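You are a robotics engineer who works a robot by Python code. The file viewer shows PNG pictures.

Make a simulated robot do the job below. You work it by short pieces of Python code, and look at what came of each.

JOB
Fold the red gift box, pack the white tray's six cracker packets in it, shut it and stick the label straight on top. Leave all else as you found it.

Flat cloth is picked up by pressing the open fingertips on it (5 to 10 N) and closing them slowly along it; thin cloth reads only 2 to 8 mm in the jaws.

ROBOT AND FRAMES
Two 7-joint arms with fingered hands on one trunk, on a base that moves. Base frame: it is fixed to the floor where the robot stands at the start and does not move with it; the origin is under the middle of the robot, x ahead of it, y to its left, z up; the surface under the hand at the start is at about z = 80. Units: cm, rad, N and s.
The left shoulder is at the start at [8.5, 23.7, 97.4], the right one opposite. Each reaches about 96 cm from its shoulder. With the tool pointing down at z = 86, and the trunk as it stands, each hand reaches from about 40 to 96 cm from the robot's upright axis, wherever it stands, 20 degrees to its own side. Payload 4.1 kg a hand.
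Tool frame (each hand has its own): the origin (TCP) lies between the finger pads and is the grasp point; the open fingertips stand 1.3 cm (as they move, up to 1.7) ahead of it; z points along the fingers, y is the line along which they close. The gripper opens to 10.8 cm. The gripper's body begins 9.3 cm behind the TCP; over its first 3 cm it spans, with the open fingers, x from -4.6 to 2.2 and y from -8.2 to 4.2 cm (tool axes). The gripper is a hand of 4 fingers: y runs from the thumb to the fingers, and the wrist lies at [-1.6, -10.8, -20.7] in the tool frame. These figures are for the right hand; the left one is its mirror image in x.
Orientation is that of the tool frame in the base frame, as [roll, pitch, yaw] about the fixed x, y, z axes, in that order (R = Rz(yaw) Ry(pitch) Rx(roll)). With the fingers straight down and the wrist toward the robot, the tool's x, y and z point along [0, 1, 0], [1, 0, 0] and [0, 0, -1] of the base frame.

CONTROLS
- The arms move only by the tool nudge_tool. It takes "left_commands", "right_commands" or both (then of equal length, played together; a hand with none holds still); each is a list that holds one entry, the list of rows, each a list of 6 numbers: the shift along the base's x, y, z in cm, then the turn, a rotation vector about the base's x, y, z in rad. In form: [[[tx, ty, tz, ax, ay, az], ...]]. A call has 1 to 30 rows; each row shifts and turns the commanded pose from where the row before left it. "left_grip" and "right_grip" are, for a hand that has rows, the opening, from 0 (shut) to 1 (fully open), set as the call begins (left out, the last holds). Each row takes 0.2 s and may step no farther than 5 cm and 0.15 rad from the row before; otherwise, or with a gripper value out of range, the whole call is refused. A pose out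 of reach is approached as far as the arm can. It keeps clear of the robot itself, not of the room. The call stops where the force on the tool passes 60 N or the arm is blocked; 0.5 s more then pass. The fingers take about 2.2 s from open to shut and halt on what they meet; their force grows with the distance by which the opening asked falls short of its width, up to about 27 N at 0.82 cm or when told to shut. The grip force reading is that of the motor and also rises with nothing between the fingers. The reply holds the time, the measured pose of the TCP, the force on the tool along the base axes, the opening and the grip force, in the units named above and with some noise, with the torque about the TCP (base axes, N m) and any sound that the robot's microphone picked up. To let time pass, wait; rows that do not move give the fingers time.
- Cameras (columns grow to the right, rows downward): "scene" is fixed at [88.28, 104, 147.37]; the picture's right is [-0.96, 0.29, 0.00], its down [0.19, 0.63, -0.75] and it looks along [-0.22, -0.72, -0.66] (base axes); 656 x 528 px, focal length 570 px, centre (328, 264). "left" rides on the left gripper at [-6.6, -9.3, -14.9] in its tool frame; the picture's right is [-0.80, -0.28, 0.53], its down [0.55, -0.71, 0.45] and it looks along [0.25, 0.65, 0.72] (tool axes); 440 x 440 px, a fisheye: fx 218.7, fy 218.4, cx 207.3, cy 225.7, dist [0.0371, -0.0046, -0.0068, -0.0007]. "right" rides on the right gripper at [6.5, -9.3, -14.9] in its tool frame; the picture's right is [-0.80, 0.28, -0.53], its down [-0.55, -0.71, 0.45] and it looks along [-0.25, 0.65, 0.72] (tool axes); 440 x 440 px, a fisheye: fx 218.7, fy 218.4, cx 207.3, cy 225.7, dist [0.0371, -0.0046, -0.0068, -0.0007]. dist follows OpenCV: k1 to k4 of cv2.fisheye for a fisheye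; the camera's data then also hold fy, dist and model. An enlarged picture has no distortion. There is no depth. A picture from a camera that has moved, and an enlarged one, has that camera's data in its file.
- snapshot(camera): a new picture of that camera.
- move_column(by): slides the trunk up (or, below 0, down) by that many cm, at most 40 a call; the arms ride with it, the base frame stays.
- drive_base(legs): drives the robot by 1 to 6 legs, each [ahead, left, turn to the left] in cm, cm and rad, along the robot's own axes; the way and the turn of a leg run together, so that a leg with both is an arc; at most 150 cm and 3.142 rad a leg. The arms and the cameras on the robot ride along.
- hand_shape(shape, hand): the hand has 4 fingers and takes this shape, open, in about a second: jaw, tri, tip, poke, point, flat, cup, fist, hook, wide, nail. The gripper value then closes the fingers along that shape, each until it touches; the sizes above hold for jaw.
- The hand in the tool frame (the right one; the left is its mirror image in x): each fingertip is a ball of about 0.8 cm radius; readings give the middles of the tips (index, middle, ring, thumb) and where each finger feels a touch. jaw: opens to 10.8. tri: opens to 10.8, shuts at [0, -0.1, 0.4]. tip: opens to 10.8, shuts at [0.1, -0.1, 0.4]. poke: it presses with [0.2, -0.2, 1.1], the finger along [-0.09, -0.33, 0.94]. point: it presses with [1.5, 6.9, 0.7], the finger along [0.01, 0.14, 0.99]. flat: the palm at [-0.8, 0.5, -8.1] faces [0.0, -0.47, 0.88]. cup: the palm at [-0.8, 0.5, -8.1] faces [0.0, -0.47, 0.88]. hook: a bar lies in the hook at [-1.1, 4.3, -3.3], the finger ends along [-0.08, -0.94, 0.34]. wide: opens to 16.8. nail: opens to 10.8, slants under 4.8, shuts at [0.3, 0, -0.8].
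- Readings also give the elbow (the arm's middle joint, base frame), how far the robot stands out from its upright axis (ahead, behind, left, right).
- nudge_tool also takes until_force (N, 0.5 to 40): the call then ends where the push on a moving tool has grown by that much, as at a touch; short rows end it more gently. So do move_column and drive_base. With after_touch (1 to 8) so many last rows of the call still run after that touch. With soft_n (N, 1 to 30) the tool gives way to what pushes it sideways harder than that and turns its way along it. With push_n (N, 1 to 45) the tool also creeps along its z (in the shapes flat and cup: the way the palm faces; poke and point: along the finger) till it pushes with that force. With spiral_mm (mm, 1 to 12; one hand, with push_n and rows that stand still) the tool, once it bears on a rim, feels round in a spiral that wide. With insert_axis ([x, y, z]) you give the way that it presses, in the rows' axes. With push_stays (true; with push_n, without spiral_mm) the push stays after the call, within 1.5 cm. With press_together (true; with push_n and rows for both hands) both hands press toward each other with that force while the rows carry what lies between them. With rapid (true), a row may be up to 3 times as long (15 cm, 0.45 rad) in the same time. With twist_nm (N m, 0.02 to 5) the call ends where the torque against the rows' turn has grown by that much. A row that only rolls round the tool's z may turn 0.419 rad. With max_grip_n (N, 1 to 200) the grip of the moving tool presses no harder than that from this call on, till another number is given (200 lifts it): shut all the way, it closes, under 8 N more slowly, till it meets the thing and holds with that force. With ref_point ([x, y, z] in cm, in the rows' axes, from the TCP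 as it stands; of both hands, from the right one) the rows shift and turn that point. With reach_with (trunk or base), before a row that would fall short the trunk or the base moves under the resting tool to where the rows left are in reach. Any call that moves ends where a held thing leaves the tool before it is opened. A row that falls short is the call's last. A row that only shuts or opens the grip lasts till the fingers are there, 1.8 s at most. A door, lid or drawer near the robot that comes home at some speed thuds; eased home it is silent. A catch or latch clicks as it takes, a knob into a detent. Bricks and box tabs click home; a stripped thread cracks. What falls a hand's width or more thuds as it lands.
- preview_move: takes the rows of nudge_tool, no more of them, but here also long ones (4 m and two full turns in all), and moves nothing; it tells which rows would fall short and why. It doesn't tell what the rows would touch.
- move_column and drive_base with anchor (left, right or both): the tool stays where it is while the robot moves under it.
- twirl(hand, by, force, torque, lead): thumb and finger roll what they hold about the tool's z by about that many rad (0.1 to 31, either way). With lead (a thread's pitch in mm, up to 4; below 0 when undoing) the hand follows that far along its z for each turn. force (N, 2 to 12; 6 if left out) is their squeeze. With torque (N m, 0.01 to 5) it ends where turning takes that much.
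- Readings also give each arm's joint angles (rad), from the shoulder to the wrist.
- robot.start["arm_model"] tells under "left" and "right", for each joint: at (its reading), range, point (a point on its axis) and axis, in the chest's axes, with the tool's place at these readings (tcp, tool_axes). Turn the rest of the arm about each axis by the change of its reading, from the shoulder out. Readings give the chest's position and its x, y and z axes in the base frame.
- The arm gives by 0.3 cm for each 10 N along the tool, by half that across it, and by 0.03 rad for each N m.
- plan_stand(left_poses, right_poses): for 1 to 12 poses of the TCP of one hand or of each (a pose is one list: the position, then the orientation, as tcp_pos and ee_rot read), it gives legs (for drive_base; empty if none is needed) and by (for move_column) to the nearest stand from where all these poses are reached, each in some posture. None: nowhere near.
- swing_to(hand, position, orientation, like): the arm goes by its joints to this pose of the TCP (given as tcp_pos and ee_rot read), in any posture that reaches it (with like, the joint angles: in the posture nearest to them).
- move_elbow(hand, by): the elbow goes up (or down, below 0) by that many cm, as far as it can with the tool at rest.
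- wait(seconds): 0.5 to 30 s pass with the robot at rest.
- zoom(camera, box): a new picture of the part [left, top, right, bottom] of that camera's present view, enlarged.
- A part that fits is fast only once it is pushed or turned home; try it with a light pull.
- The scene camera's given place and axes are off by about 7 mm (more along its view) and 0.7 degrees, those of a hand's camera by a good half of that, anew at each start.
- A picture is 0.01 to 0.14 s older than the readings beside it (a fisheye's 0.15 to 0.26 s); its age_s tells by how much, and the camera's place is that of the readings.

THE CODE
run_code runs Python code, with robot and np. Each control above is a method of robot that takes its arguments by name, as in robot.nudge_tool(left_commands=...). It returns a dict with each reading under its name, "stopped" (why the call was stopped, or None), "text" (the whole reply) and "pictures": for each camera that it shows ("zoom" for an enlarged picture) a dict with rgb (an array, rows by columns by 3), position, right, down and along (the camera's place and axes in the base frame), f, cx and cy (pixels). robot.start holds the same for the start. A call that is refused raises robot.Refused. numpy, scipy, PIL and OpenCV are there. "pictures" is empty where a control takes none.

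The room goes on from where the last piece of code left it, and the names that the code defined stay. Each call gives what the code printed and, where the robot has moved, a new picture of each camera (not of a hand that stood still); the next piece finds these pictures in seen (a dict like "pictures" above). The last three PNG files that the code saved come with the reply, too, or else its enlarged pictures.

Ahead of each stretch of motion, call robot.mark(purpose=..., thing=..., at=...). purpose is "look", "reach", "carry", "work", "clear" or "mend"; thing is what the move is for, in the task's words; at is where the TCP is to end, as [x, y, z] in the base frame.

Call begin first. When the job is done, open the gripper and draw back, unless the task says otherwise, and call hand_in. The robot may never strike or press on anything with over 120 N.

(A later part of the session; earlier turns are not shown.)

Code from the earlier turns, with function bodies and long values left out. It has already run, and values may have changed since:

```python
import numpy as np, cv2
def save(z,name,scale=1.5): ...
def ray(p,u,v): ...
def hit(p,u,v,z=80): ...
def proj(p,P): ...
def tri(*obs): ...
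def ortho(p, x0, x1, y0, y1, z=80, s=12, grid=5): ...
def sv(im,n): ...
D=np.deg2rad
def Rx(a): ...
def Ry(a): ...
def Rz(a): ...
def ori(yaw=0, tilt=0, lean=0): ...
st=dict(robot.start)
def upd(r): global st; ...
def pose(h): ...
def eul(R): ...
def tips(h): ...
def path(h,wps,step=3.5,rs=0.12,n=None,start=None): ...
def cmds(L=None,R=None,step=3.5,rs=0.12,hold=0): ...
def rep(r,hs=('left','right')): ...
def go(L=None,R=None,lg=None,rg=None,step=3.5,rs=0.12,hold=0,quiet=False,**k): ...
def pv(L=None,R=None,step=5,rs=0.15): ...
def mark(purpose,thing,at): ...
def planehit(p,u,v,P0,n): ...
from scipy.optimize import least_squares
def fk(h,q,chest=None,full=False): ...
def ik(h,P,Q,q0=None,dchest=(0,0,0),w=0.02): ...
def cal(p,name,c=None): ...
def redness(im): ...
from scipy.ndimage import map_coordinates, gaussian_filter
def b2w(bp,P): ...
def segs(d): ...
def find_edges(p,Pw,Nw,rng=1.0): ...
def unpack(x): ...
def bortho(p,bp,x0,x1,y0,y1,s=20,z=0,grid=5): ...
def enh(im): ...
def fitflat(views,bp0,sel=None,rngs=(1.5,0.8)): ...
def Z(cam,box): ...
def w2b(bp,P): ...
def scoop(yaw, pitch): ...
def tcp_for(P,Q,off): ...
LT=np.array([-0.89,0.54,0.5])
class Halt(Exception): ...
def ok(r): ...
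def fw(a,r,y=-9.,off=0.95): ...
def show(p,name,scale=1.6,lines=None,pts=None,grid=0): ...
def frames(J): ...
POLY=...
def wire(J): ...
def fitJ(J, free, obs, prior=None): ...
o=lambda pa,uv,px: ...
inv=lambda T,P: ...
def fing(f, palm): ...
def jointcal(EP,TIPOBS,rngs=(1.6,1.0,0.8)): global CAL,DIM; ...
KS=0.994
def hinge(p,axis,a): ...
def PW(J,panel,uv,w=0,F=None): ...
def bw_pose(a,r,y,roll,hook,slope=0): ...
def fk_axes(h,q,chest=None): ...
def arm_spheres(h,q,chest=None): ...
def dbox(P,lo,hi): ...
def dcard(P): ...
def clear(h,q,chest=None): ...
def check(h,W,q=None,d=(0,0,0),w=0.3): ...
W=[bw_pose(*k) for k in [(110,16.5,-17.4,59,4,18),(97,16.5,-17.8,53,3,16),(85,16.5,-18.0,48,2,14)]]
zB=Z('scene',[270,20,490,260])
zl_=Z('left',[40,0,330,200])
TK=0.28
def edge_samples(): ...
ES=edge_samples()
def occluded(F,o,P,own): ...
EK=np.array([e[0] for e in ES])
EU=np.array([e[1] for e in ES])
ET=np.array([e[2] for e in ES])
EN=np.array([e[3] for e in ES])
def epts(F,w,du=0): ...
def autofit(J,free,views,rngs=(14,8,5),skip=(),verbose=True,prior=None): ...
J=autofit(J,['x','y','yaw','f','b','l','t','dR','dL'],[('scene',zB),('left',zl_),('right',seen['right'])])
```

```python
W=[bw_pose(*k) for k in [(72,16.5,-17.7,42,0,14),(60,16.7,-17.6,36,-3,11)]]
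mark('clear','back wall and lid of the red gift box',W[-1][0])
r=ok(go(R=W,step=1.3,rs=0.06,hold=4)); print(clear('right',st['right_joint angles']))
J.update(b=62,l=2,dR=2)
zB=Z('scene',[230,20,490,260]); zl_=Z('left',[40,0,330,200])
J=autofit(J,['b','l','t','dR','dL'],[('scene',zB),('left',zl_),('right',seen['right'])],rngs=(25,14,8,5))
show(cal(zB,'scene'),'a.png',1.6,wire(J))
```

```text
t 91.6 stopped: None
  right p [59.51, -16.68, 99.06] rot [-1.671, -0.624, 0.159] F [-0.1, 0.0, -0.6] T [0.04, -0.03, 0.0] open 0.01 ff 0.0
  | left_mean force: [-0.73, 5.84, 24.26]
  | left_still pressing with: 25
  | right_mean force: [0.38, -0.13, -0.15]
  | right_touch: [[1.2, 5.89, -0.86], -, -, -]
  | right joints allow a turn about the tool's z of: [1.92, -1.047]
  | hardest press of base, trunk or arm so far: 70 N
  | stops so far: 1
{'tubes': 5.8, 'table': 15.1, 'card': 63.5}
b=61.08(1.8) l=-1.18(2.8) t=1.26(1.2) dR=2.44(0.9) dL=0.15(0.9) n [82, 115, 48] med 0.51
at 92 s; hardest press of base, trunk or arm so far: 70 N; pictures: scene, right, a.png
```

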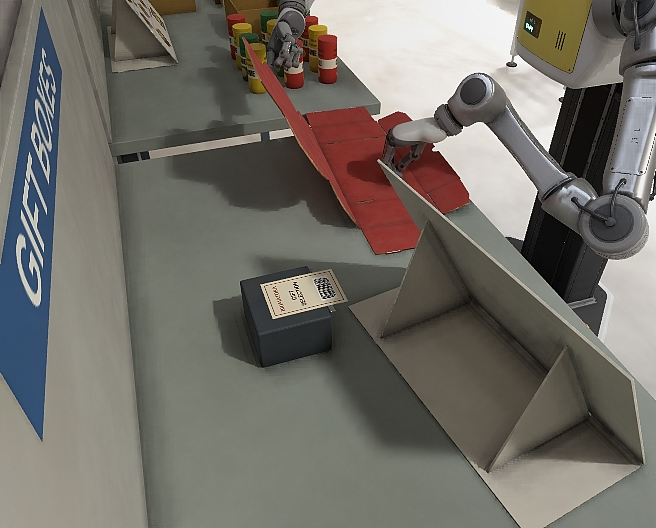

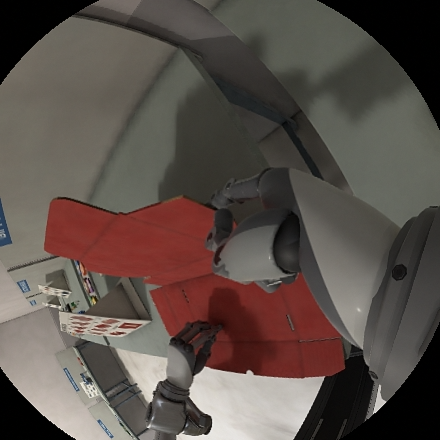

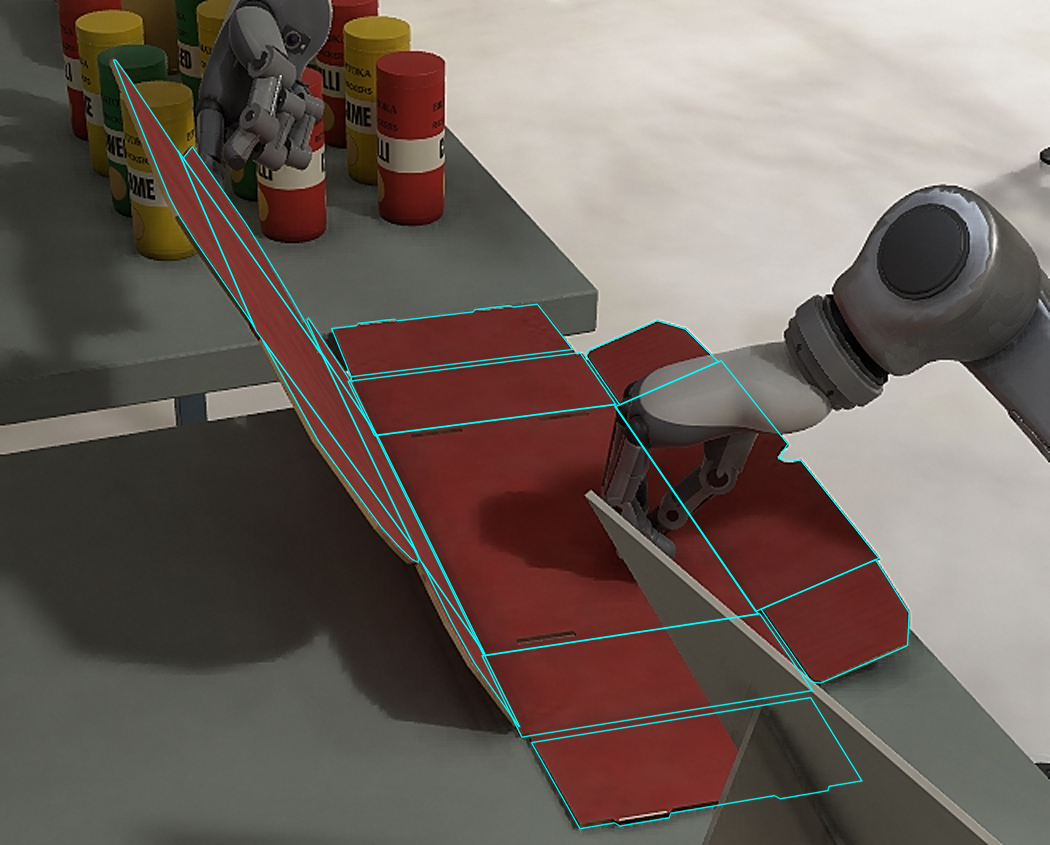

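```python
BP=np.array([J['x'],J['y'],J['yaw']])
KEY=[(75,16.3,-17,40,0,16),(95,16,-17,46,3,18),(115,15.5,-16.9,48,8,16),(135,15,-16.7,48,18,10),(152,14.5,-16.4,46,28,5),(166,14.5,-16.3,44,35,0)]
W=[bw_pose(*k) for k in KEY]
check('right',W); r=pv(R=W)
def hand_pts(P,Q,h='right',shape='point'):
    m=1 if h=='right' else -1
    S={'point':[(1.55,7,-0.1,.8),(1.4,6.6,-2.3,1),(1.2,5.6,-5,1.1),(1,3,-9,1.3),(1.1,3.45,-2.8,.85),(0.6,1.2,-2.4,1),(0,-1.5,-4.5,1.2),(-1.1,3.3,-3.8,1.1),(-1.1,0.6,-3.6,1),(-2.8,3,-4.3,1.1),(-2.8,0.3,-4.1,1),(-3.3,2.8,-9,1.4),(6.5,-9.3,-14.9,2.3)]}[shape]
    S=np.array(S); return P+(S[:,:3]*[m,1,1])@Q.T,S[:,3]
for k,(P,Q) in zip(KEY,W):
    H,R=hand_pts(P,Q); Hb=w2b(BP,H); a=D(k[0]); n=np.array([-np.sin(a),0,np.cos(a)])
    print(k[0],'low',(Hb[:,2]-R).min().round(1),'y+r',(Hb[:,1]+R).round(1),'n',((Hb-[8.4,0,0])@n).round(1))
QL=ori(-45,5); PL=tcp_for(b2w(BP,[0,24.3,0.8])[0],QL,LT); check('left',[(PL,QL)])
```

```text
[ 55.18 -15.46 100.06] err 0.0 [ 1.39  1.34 -1.74  1.82 -0.39  0.43 -2.28] elb [ 26. -56. 121.] wr [ 50. -36. 111.] {'tubes': 8.4, 'table': 16.7, 'card': 62.3}
[ 49.14 -14.94  99.89] err 0.0 [ 1.42  1.45 -1.82  2.06 -0.53  0.21 -2.25] elb [ 22. -58. 123.] wr [ 42. -34. 111.] {'tubes': 9.0, 'table': 17.1, 'card': 61.9}
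[ 43.79 -14.62  98.1 ] err 0.0 [ 1.35  1.51 -1.85  2.22 -0.61  0.06 -2.27] elb [ 20. -60. 122.] wr [ 36. -34. 109.] {'tubes': 7.3, 'table': 15.3, 'card': 61.7}
[ 39.59 -14.73  95.02] err 0.0 [ 1.25  1.52 -1.83  2.26 -0.66  0.1  -2.35] elb [ 19. -60. 121.] wr [ 34. -35. 106.] {'tubes': 5.9, 'table': 12.5, 'card': 61.6}
[ 37.25 -14.18  91.51] err 0.0 [ 1.56  1.43 -2.23  2.28 -0.73  0.   -2.31] elb [ 23. -58. 125.] wr [ 33. -33. 105.] {'tubes': 6.6, 'table': 10.2, 'card': 60.5}
[ 35.74 -13.52  88.19] err 0.0 [ 1.72  1.28 -2.52  2.36 -0.53 -0.24 -2.51] elb [ 27. -54. 127.] wr [ 31. -30. 104.] {'tubes': 9.0, 'table': 8.1, 'card': 59.4}
every row is in reach
right fingertips at the last pose, as now bent (base frame): [[41.6, -13.9, 84.6], [35.8, -19.0, 91.0], [34.6, -20.3, 90.5], [39.5, -15.9, 88.0]]
75 low 14.6 y+r [-16.2 -18.1 -20.7 -24.4 -18.8 -18.3 -20.2 -20.  -19.9 -20.9 -20.8 -25.3
 -27.5] n [-0.9 -0.8 -0.2  1.6  1.9  4.1  6.4  3.1  5.4  4.3  6.5  4.2  7.9]
95 low 15.1 y+r [-16.1 -18.1 -20.6 -24.1 -18.6 -18.1 -19.9 -19.9 -19.6 -20.8 -20.5 -25.1
 -26.7] n [-0.9 -0.8 -0.4  0.8  1.4  3.3  5.2  3.   4.8  4.3  6.2  4.1  4.1]
115 low 13.5 y+r [-16.  -18.  -20.5 -24.1 -18.5 -18.  -19.8 -19.8 -19.5 -20.6 -20.4 -25.
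 -26.7] n [-0.8 -1.  -1.  -0.5  0.4  1.9  3.1  2.3  3.4  3.8  4.9  3.4 -1.7]
135 low 10.4 y+r [-15.9 -17.8 -20.3 -23.9 -18.5 -18.1 -20.  -19.9 -19.8 -20.9 -20.8 -25.2
 -26.6] n [-0.8 -1.4 -2.  -3.  -1.1 -0.4 -0.3  0.7  0.9  2.1  2.4  1.1 -9.4]
152 low 6.7 y+r [-15.6 -17.4 -19.7 -23.  -17.9 -17.5 -19.3 -19.5 -19.3 -20.7 -20.5 -24.8
 -24.1] n [ -0.8  -1.8  -3.   -5.3  -2.5  -2.5  -3.6  -1.1  -1.7   0.1  -0.5  -1.7
 -15.7]
166 low 3.5 y+r [-15.4 -17.1 -19.3 -22.2 -17.4 -16.8 -18.3 -19.1 -18.6 -20.4 -19.9 -24.3
 -21.5] n [ -0.8  -2.   -3.8  -6.9  -3.5  -3.9  -5.8  -2.5  -3.6  -1.7  -2.8  -3.8
 -19.5]
[49.31 27.26 81.55] err 0.0 [ 0.34  1.22 -0.6   2.19  1.08 -0.83  0.13] elb [ 13.  57. 102.] wr [ 42.  37. 101.] {'tubes': 70.0, 'table': 8.1, 'card': 6.4}
at 92 s; hardest press of base, trunk or arm so far: 70 N; pictures: scene
```

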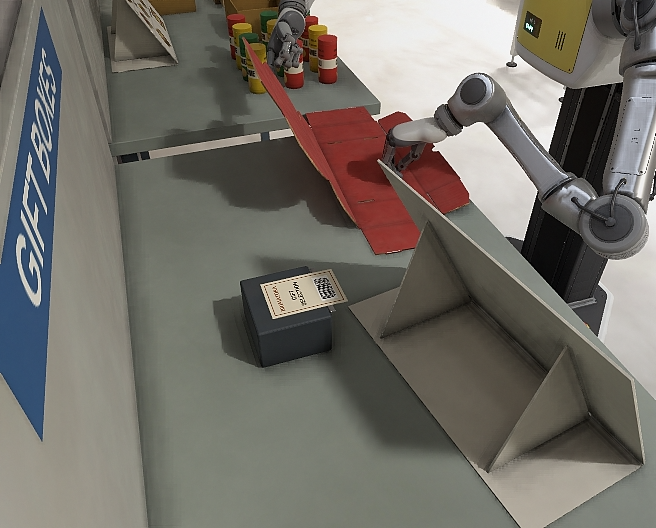

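```python
pl,Ql=pose('left')
QL=ori(-40,5); PL=tcp_for(b2w(BP,[0,24.5,0.8])[0],QL,LT)
mark('reach','left side flap of the red gift box',PL)
r=ok(go(L=[(pl+[0.5,1,2.6],Ql),(PL+[0,-1.5,2.6],QL),(PL+[0,0,1.0],QL)],step=2.5)); print(clear('left',st['left_joint angles']))
r=ok(upd(robot.nudge_tool(left_commands=[[[0]*6]*4],push_n=20,push_stays=True))); rep(r,['left']); print(w2b(BP,tips('left')[0]))
KEY=[(75,16.3,-17.3,40,0,14),(95,16,-17.3,46,4,13),(115,16,-17.5,48,9,10),(135,15.7,-17.4,48,18,7),(150,15.3,-16.9,46,28,4)]
W=[bw_pose(*k) for k in KEY]
mark('work','back wall and lid of the red gift box',W[-1][0])
r=ok(go(R=W,step=1.6,rs=0.08,hold=2)); print(clear('right',st['right_joint angles']))
J.update(b=141,l=11,dR=11)
zB=Z('scene',[280,60,500,270]); zl_=Z('left',[190,20,440,300])
J=autofit(J,['x','y','yaw','b','l','t','dR'],[('scene',zB),('left',seen['left']),('right',robot.snapshot(camera='right')['pictures']['right'])][::2]+[('left',zl_)],rngs=(20,12,6))
show(cal(zB,'scene'),'a.png',1.6,wire(J))
```

```text
t 94.1 stopped: None
  left p [49.29, 27.75, 81.66] rot [3.071, 0.003, 0.868] F [-0.4, -0.9, 3.5] T [-0.06, 0.0, -0.04] open 0.0 ff 27.2
  | left joints allow a turn about the tool's z of: [3.665, -1.571]
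  | hardest press of base, trunk or arm so far: 70 N
  | stops so far: 1
{'tubes': 70.4, 'table': 8.4, 'card': 6.7}
t 95.4 stopped: None
  left p [49.27, 27.59, 81.67] rot [3.061, 0.003, 0.868] F [-2.7, 1.1, 19.5] T [-0.26, -0.06, -0.04] open 0.0 ff 27.2
  | left_mean force: [-2.23, 0.42, 16.47]
  | left_still pressing with: 20
  | right_mean force: [0.17, 0.16, 0.18]
  | left joints allow a turn about the tool's z of: [3.665, -1.571]
  | hardest press of base, trunk or arm so far: 70 N
  | stops so far: 1
[[ 0.08 24.29  0.92]]
t 99.7 stopped: None
  right p [36.72, -14.78, 92.51] rot [-2.05, -0.703, 0.599] F [1.4, 1.2, 2.1] T [-0.01, -0.2, 0.01] open 0.01 ff 0.1
  | left_mean force: [-2.82, 0.61, 19.92]
  | left_still pressing with: 20
  | right_mean force: [1.02, -0.63, 2.39]
  | right_touch: [[1.2, 7.48, 0.5], -, -, -]
  | right joints allow a turn about the tool's z of: [5.585, -0.873]
  | hardest press of base, trunk or arm so far: 70 N
  | stops so far: 1
{'tubes': 6.7, 'table': 11.2, 'card': 61.2}
x=47.98(0.0) y=1.90(0.0) yaw=-3.11(0.0) b=136.91(0.7) l=11.88(1.1) t=-0.83(0.9) dR=18.09(0.5) n [140, 125, 66] med 0.64
at 100 s; hardest press of base, trunk or arm so far: 70 N; pictures: scene, right, left, a.png
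```

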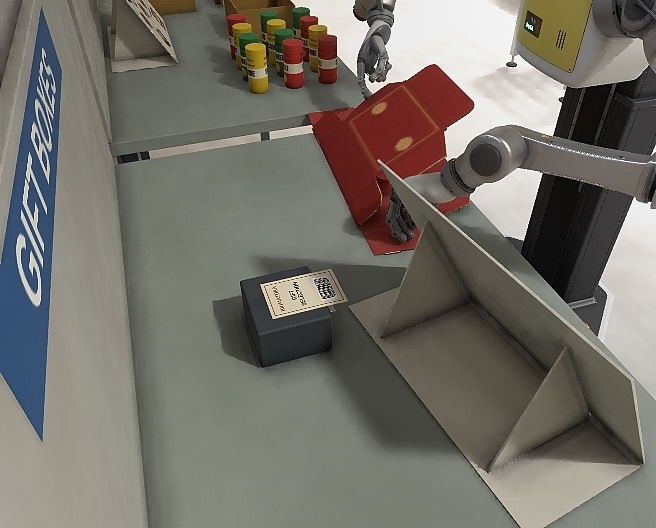

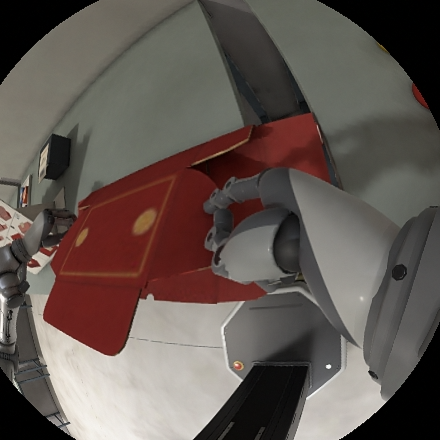

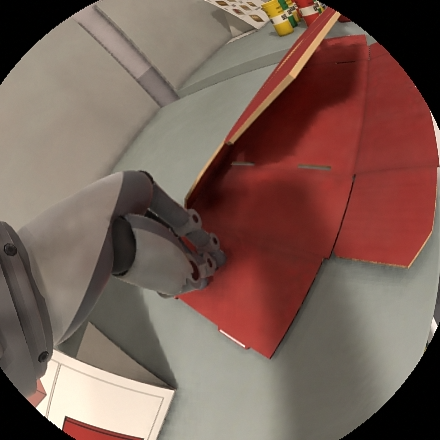

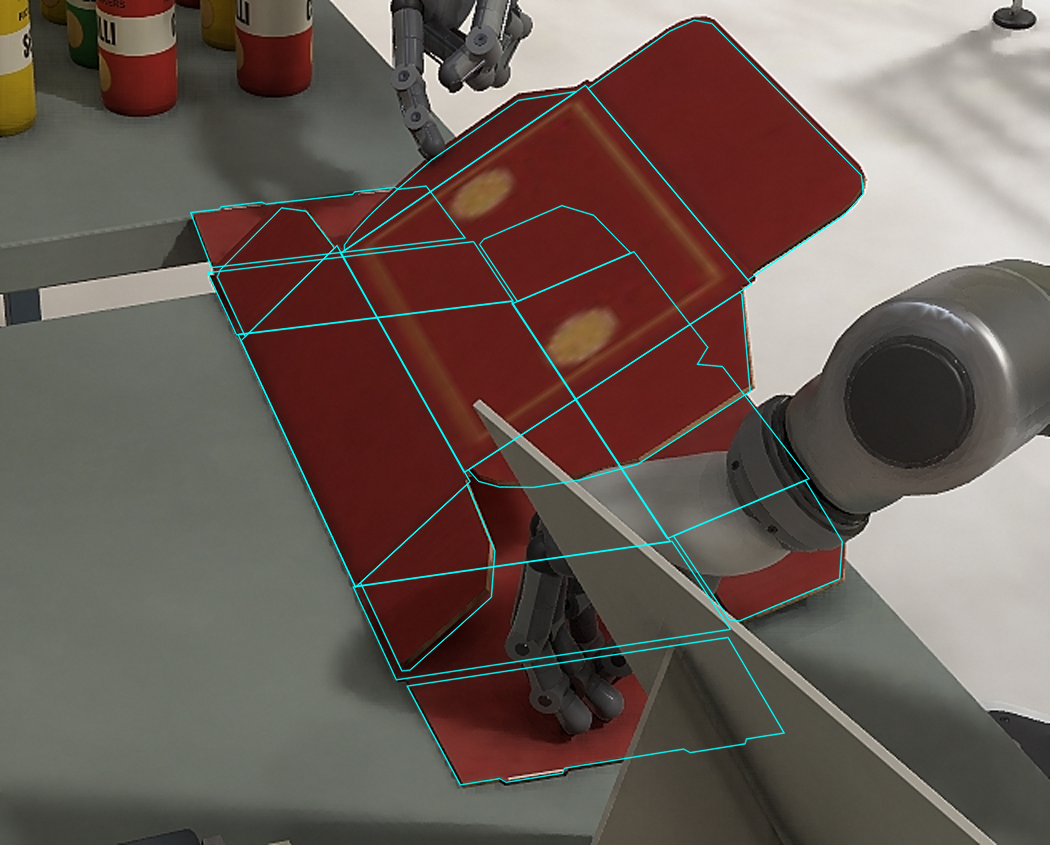

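```python
BP=np.array([J['x'],J['y'],J['yaw']])
KEY=[(153,14,-15,44,38,2),(158,12.5,-13,42,44,0),(165,12.3,-12.5,40,46,-2)]
W=[bw_pose(*k) for k in KEY]
check('right',W); r=pv(R=W); assert 'every row' in r['text']
mark('work','back wall and lid of the red gift box',W[-1][0])
r=go(R=W,step=1.0,rs=0.06,hold=3,until_force=6); print(clear('right',st['right_joint angles']))
J.update(b=160,l=9,dR=4)
zB=Z('scene',[280,60,500,270]); zl_=Z('left',[190,20,440,300])
J=autofit(J,['x','y','yaw','b','l','t','dR'],[('scene',zB),('right',robot.snapshot(camera='right')['pictures']['right']),('left',zl_)],rngs=(20,12,6))
show(cal(zB,'scene'),'a.png',1.6,wire(J))
```

```text
[ 37.4  -12.85  91.24] err 0.0 [ 1.81  1.28 -2.4   2.22 -0.88  0.08 -2.06] elb [ 27. -53. 130.] wr [ 35. -30. 108.] {'tubes': 10.0, 'table': 11.1, 'card': 58.6}
[ 38.28 -10.61  89.52] err 0.0 [ 1.96  1.06 -2.52  2.17 -1.08  0.02 -1.72] elb [ 32. -46. 133.] wr [ 36. -26. 107.] {'tubes': 14.4, 'table': 10.4, 'card': 55.7}
[37.84 -9.6  87.88] err 0.0 [ 1.75  1.11 -2.07  2.2  -1.89  0.41 -0.85] elb [ 32. -48. 128.] wr [ 35. -23. 107.] {'tubes': 20.5, 'table': 9.3, 'card': 54.5}
every row is in reach
right fingertips at the last pose, as now bent (base frame): [[43.9, -10.3, 84.2], [38.6, -14.6, 91.5], [37.4, -16.0, 91.4], [42.0, -11.9, 88.0]]
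t 104.7 stopped: None
  right p [37.94, -9.54, 87.86] rot [-2.334, -0.494, 0.79] F [0.9, -2.2, 1.4] T [-0.01, -0.03, -0.02] open 10.35 ff 0.1
  | left_mean force: [-4.59, -0.24, 19.72]
  | left_still pressing with: 20
  | right_mean force: [0.59, -2.45, 0.72]
  | right_touch: [-, -, -, [1.01, 0.74, -2.48]]
  | right joints allow a turn about the tool's z of: [5.585, -3.316]
  | hardest press of base, trunk or arm so far: 70 N
  | stops so far: 1
{'tubes': 16.5, 'table': 9.4, 'card': 54.5}
x=47.85(0.0) y=1.92(0.0) yaw=-3.16(0.0) b=158.86(0.6) l=13.27(0.7) t=-0.83(20.0) dR=18.45(3.3) n [87, 93, 34] med 0.80
at 105 s; hardest press of base, trunk or arm so far: 70 N; pictures: scene, right, a.png
```

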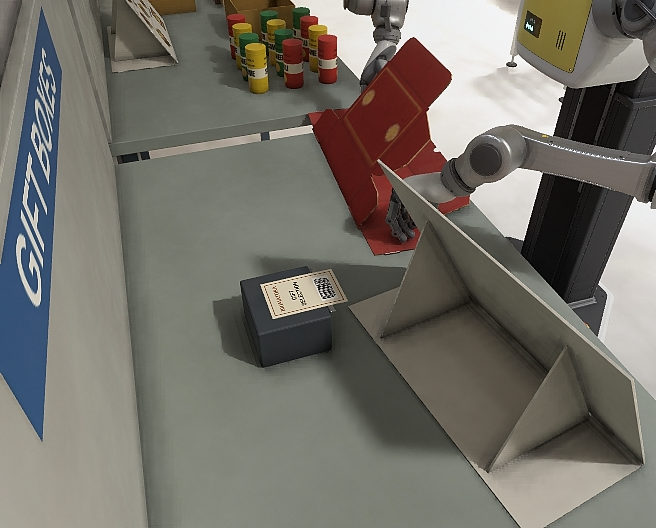

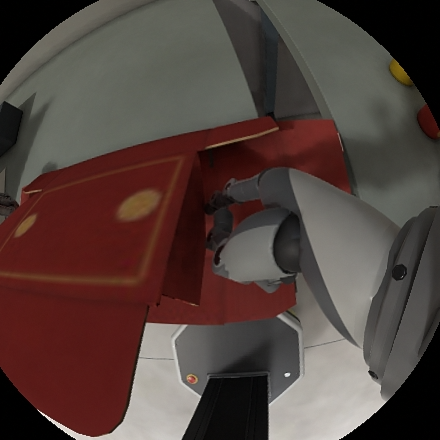

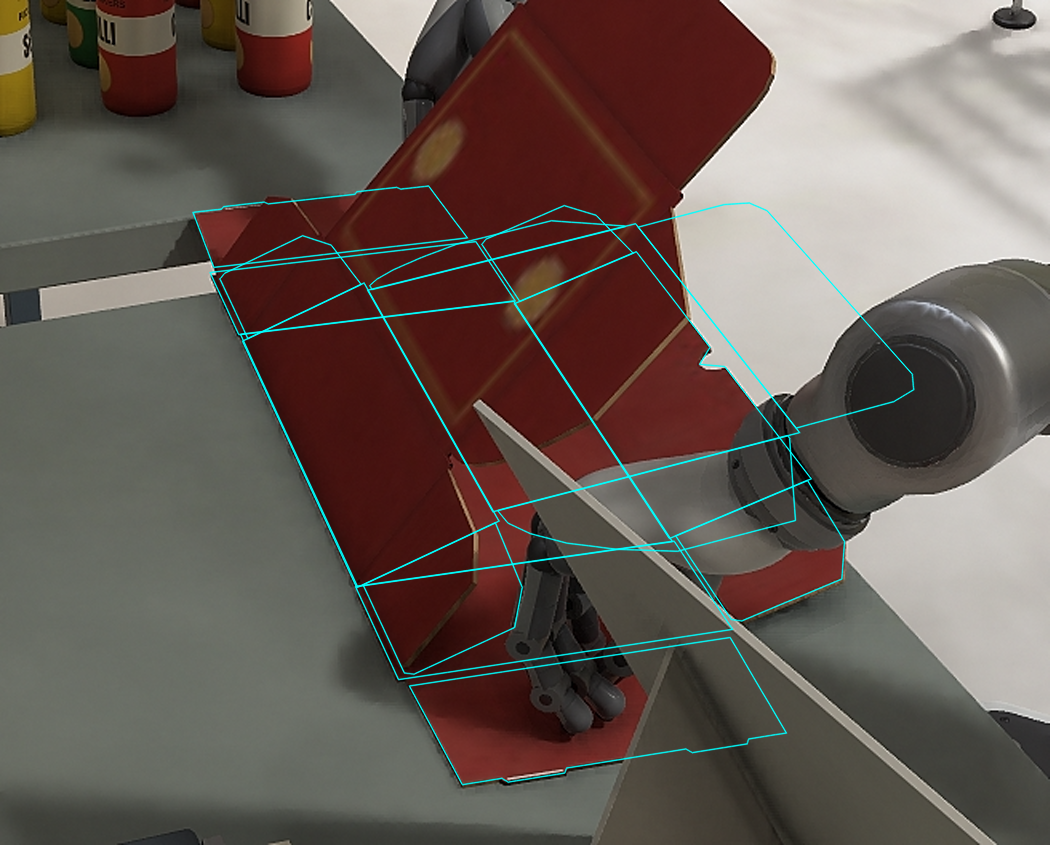

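```python
J.update(b=122,l=4,dR=95,t=0)
pr_=robot.snapshot(camera='right')['pictures']['right']; zr_=Z('right',[100,110,300,330]); zl_=Z('left',[170,0,440,290])
J=autofit(J,['b','l','t','dR'],[('scene',zB),('right',pr_),('left',zl_)],rngs=(25,16,10,6))
show(cal(zB,'scene'),'a.png',1.6,wire(J)); show(cal(zr_,'right'),'b.png',2.2,wire(J)); show(cal(zl_,'left'),'c.png',2.2,wire(J))
```

```text
b=123.50(0.3) l=9.58(0.4) t=-3.86(1.1) dR=36.89(1.0) n [131, 85, 57] med 0.75
at 105 s; hardest press of base, trunk or arm so far: 70 N; pictures: a.png, b.png, c.png
```

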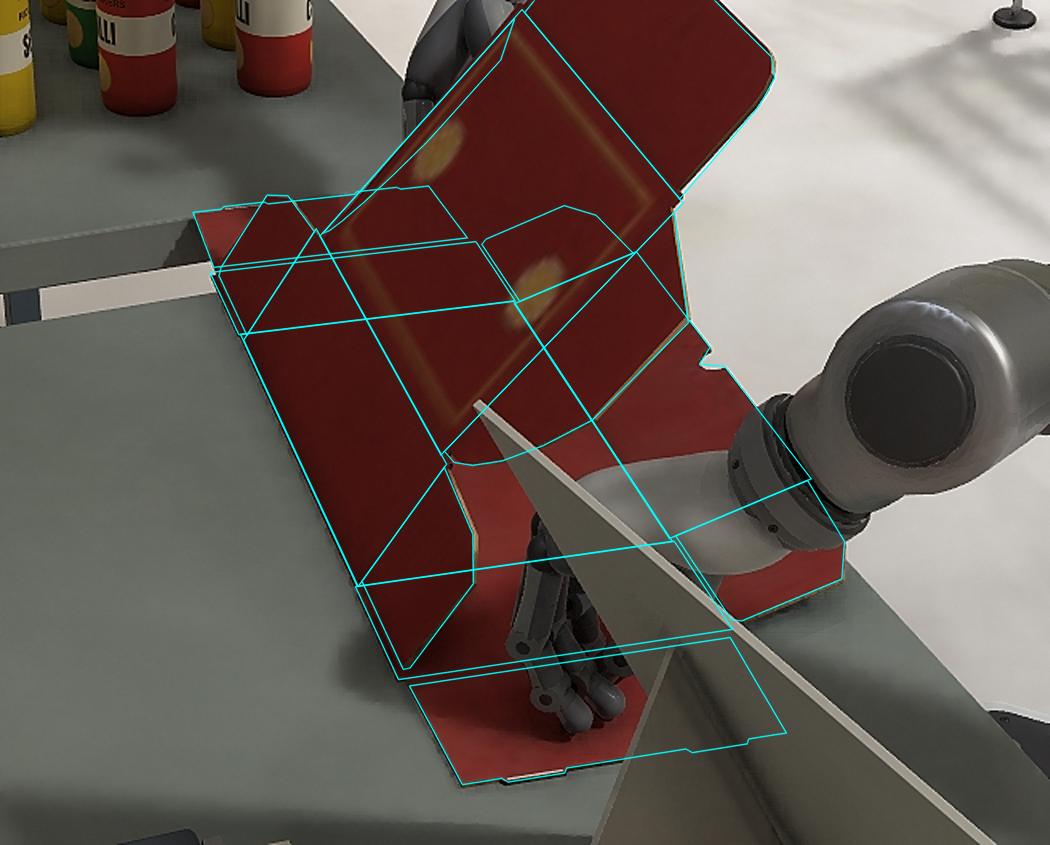

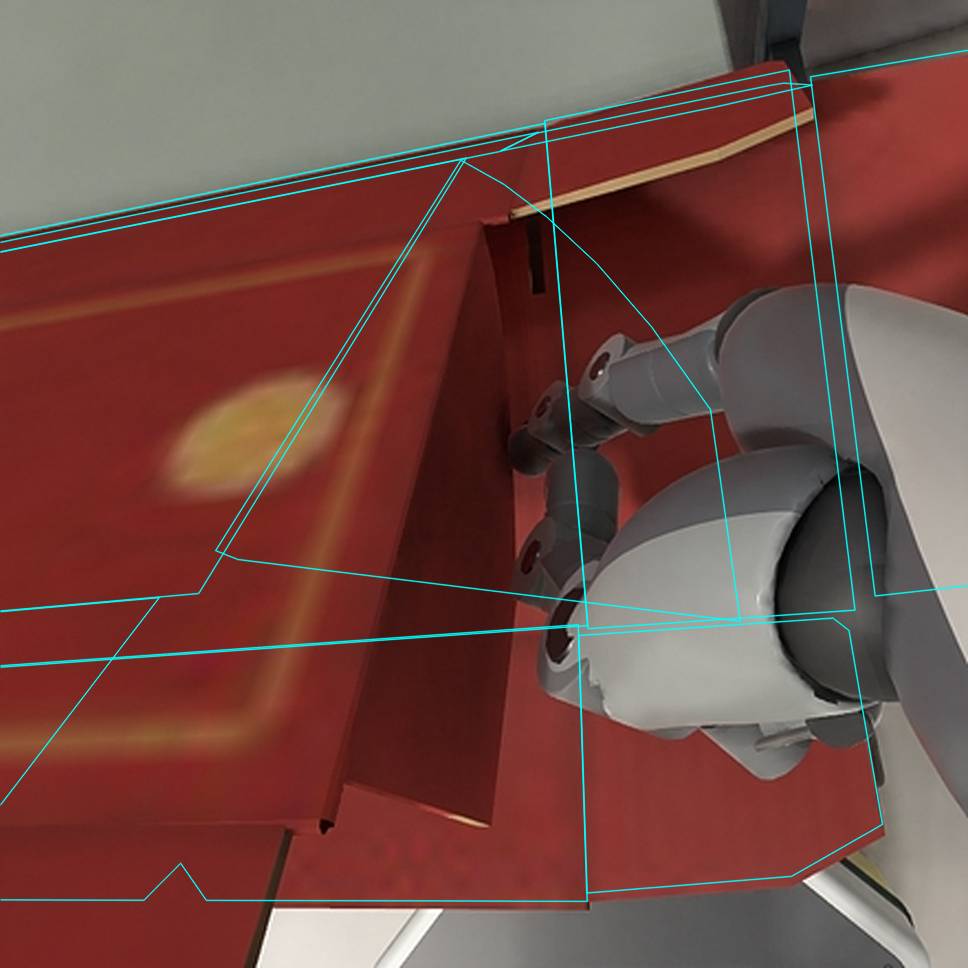

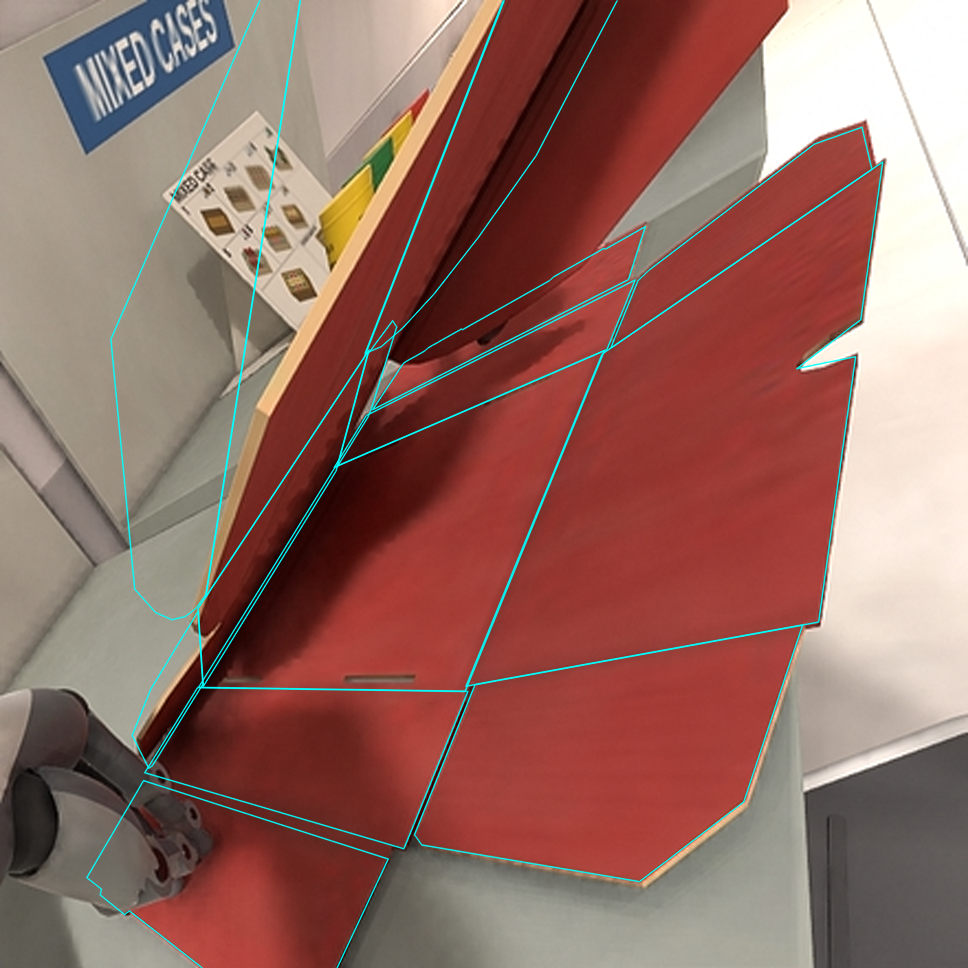

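```python
zB=Z('scene',[280,20,500,270]); zr_=Z('right',[0,110,300,440]); zl_=Z('left',[170,0,440,290])
K=dict(J,b=137,l=10,dR=95,t=0)
K=autofit(K,['b','l','t'],[('right',zr_),('left',zl_)],rngs=(25,16,10,6),skip=('dR',))
show(cal(zB,'scene'),'a.png',1.6,wire(K)); show(cal(zr_,'right'),'b.png',2.2,wire(K)); show(cal(zl_,'left'),'c.png',2.2,wire(K))
print(zB['age_s'],zr_['age_s'],zl_['age_s'])
```

```text
b=123.11(0.3) l=23.40(0.4) t=-5.05(0.9) n [89, 60] med 0.68
0.058 0.2 0.193
at 105 s; hardest press of base, trunk or arm so far: 70 N; pictures: a.png, b.png, c.png
```

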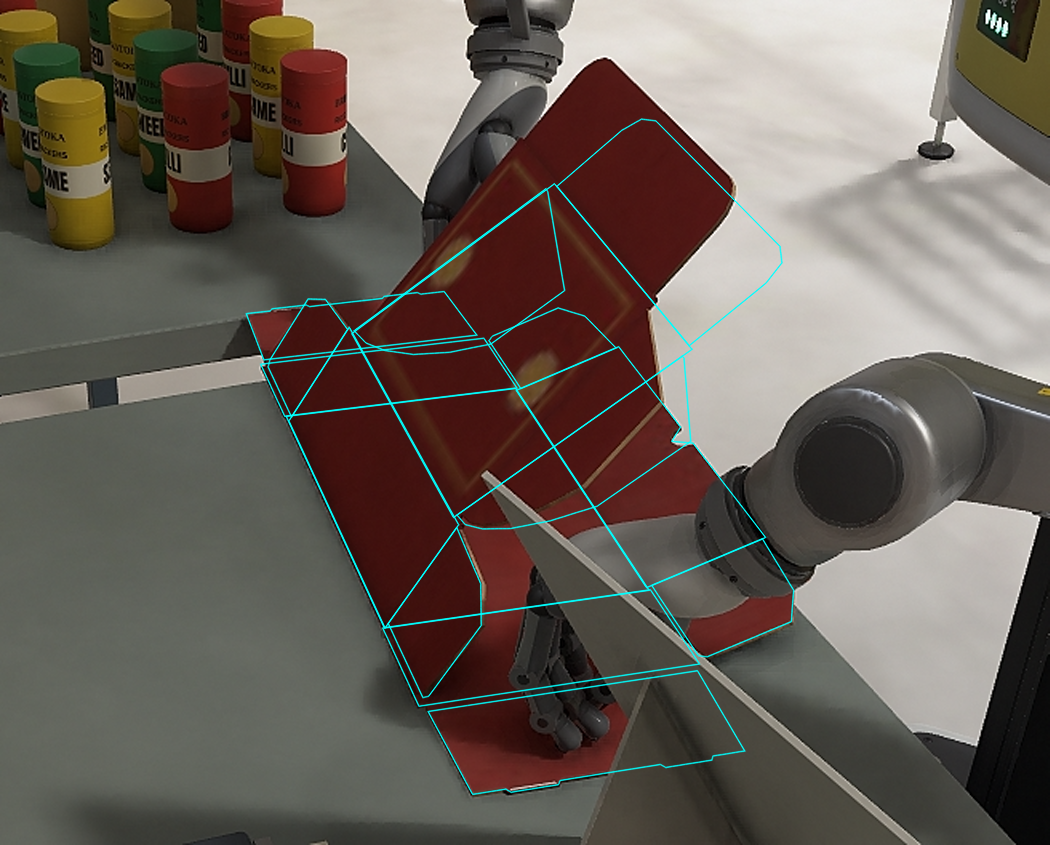

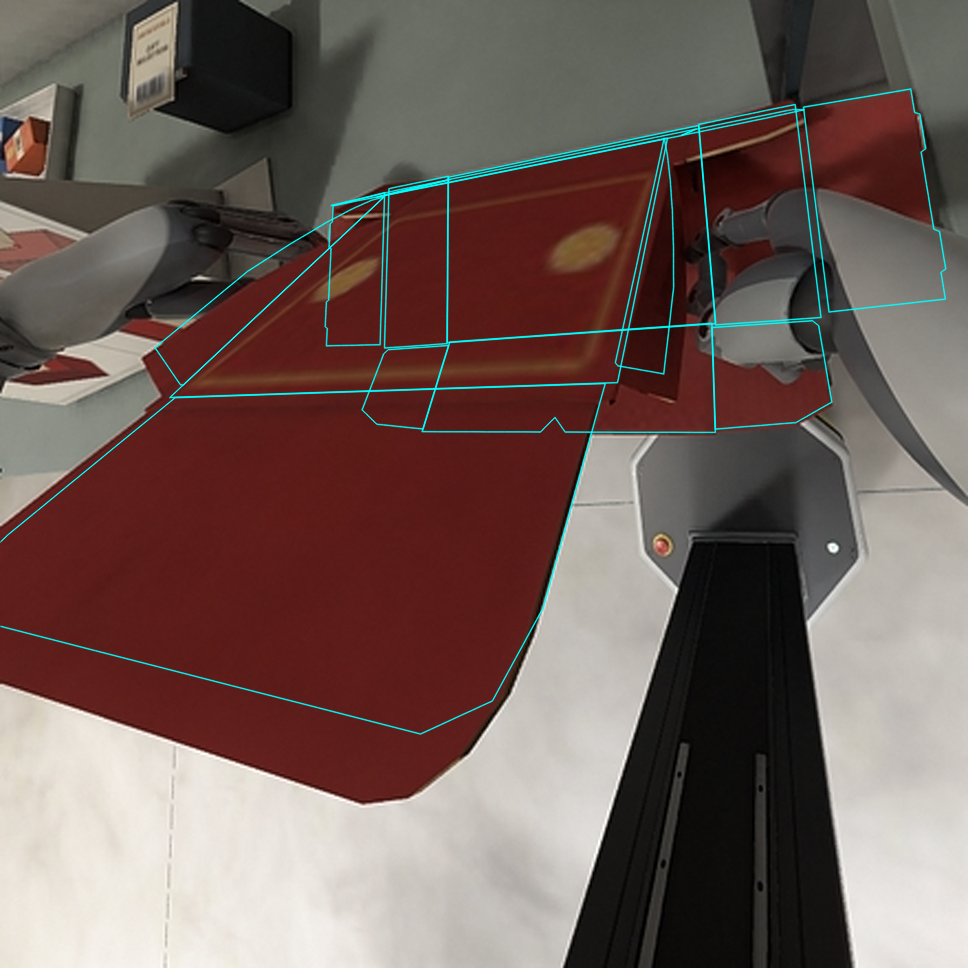

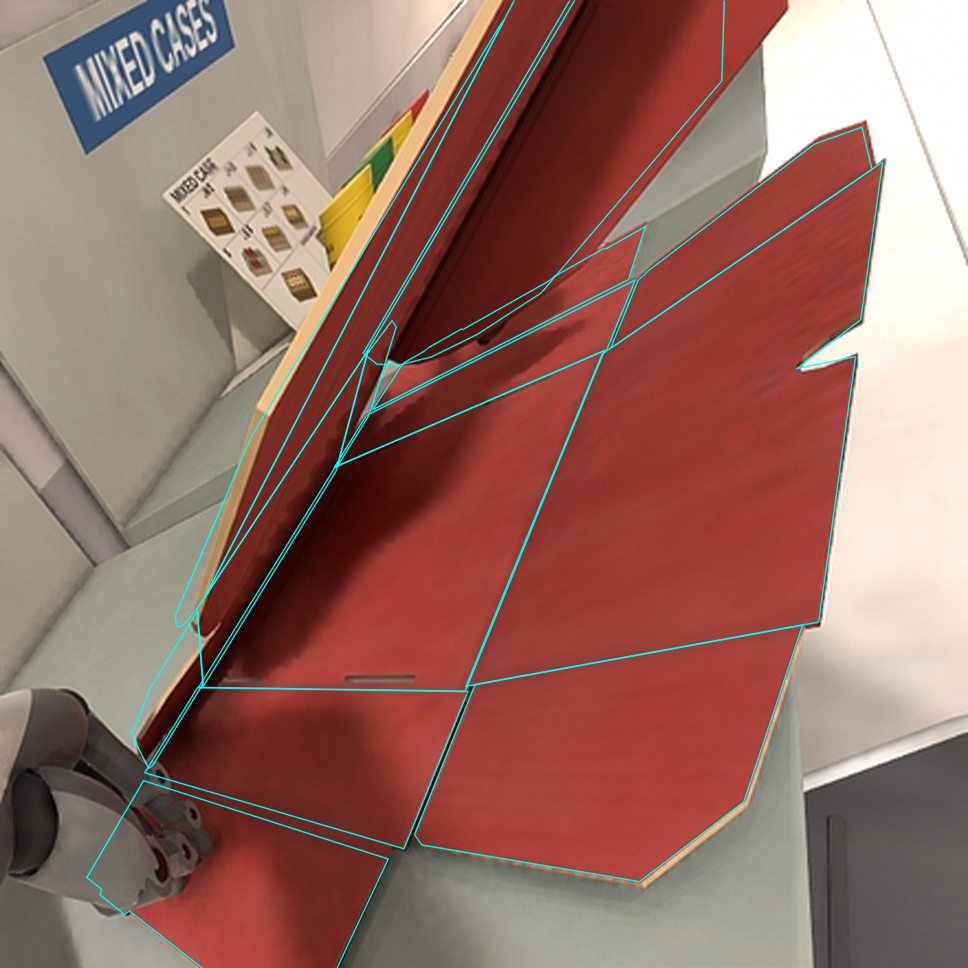

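```python
r=upd(robot.wait(seconds=1.0)); rep(r)
zB=Z('scene',[250,20,500,270]); zr_=Z('right',[0,110,300,440]); zl_=Z('left',[100,0,440,290])
show(cal(zB,'scene'),'a.png',1.6,wire(J)); show(cal(zr_,'right'),'b.png',2.2); show(cal(zl_,'left'),'c.png',2.2)
```

```text
t 105.7 stopped: None
  left p [49.13, 27.43, 81.58] rot [3.061, 0.005, 0.866] F [-3.7, -0.4, 19.4] T [-0.28, -0.05, -0.06] open 0.0 ff 27.1
  right p [37.94, -9.54, 87.84] rot [-2.334, -0.496, 0.794] F [0.0, -0.4, 0.9] T [0.0, 0.01, 0.0] open 0.01 ff 0.0
  | left_mean force: [-4.55, -0.32, 20.0]
  | left_still pressing with: 20
  | right_mean force: [0.54, -1.02, 0.83]
  | right_touch: [-, -, -, [1.02, 0.59, -2.6]]
  | hardest press of base, trunk or arm so far: 70 N
  | stops so far: 1
at 106 s; hardest press of base, trunk or arm so far: 70 N; pictures: scene, right, a.png, b.png, c.png
```

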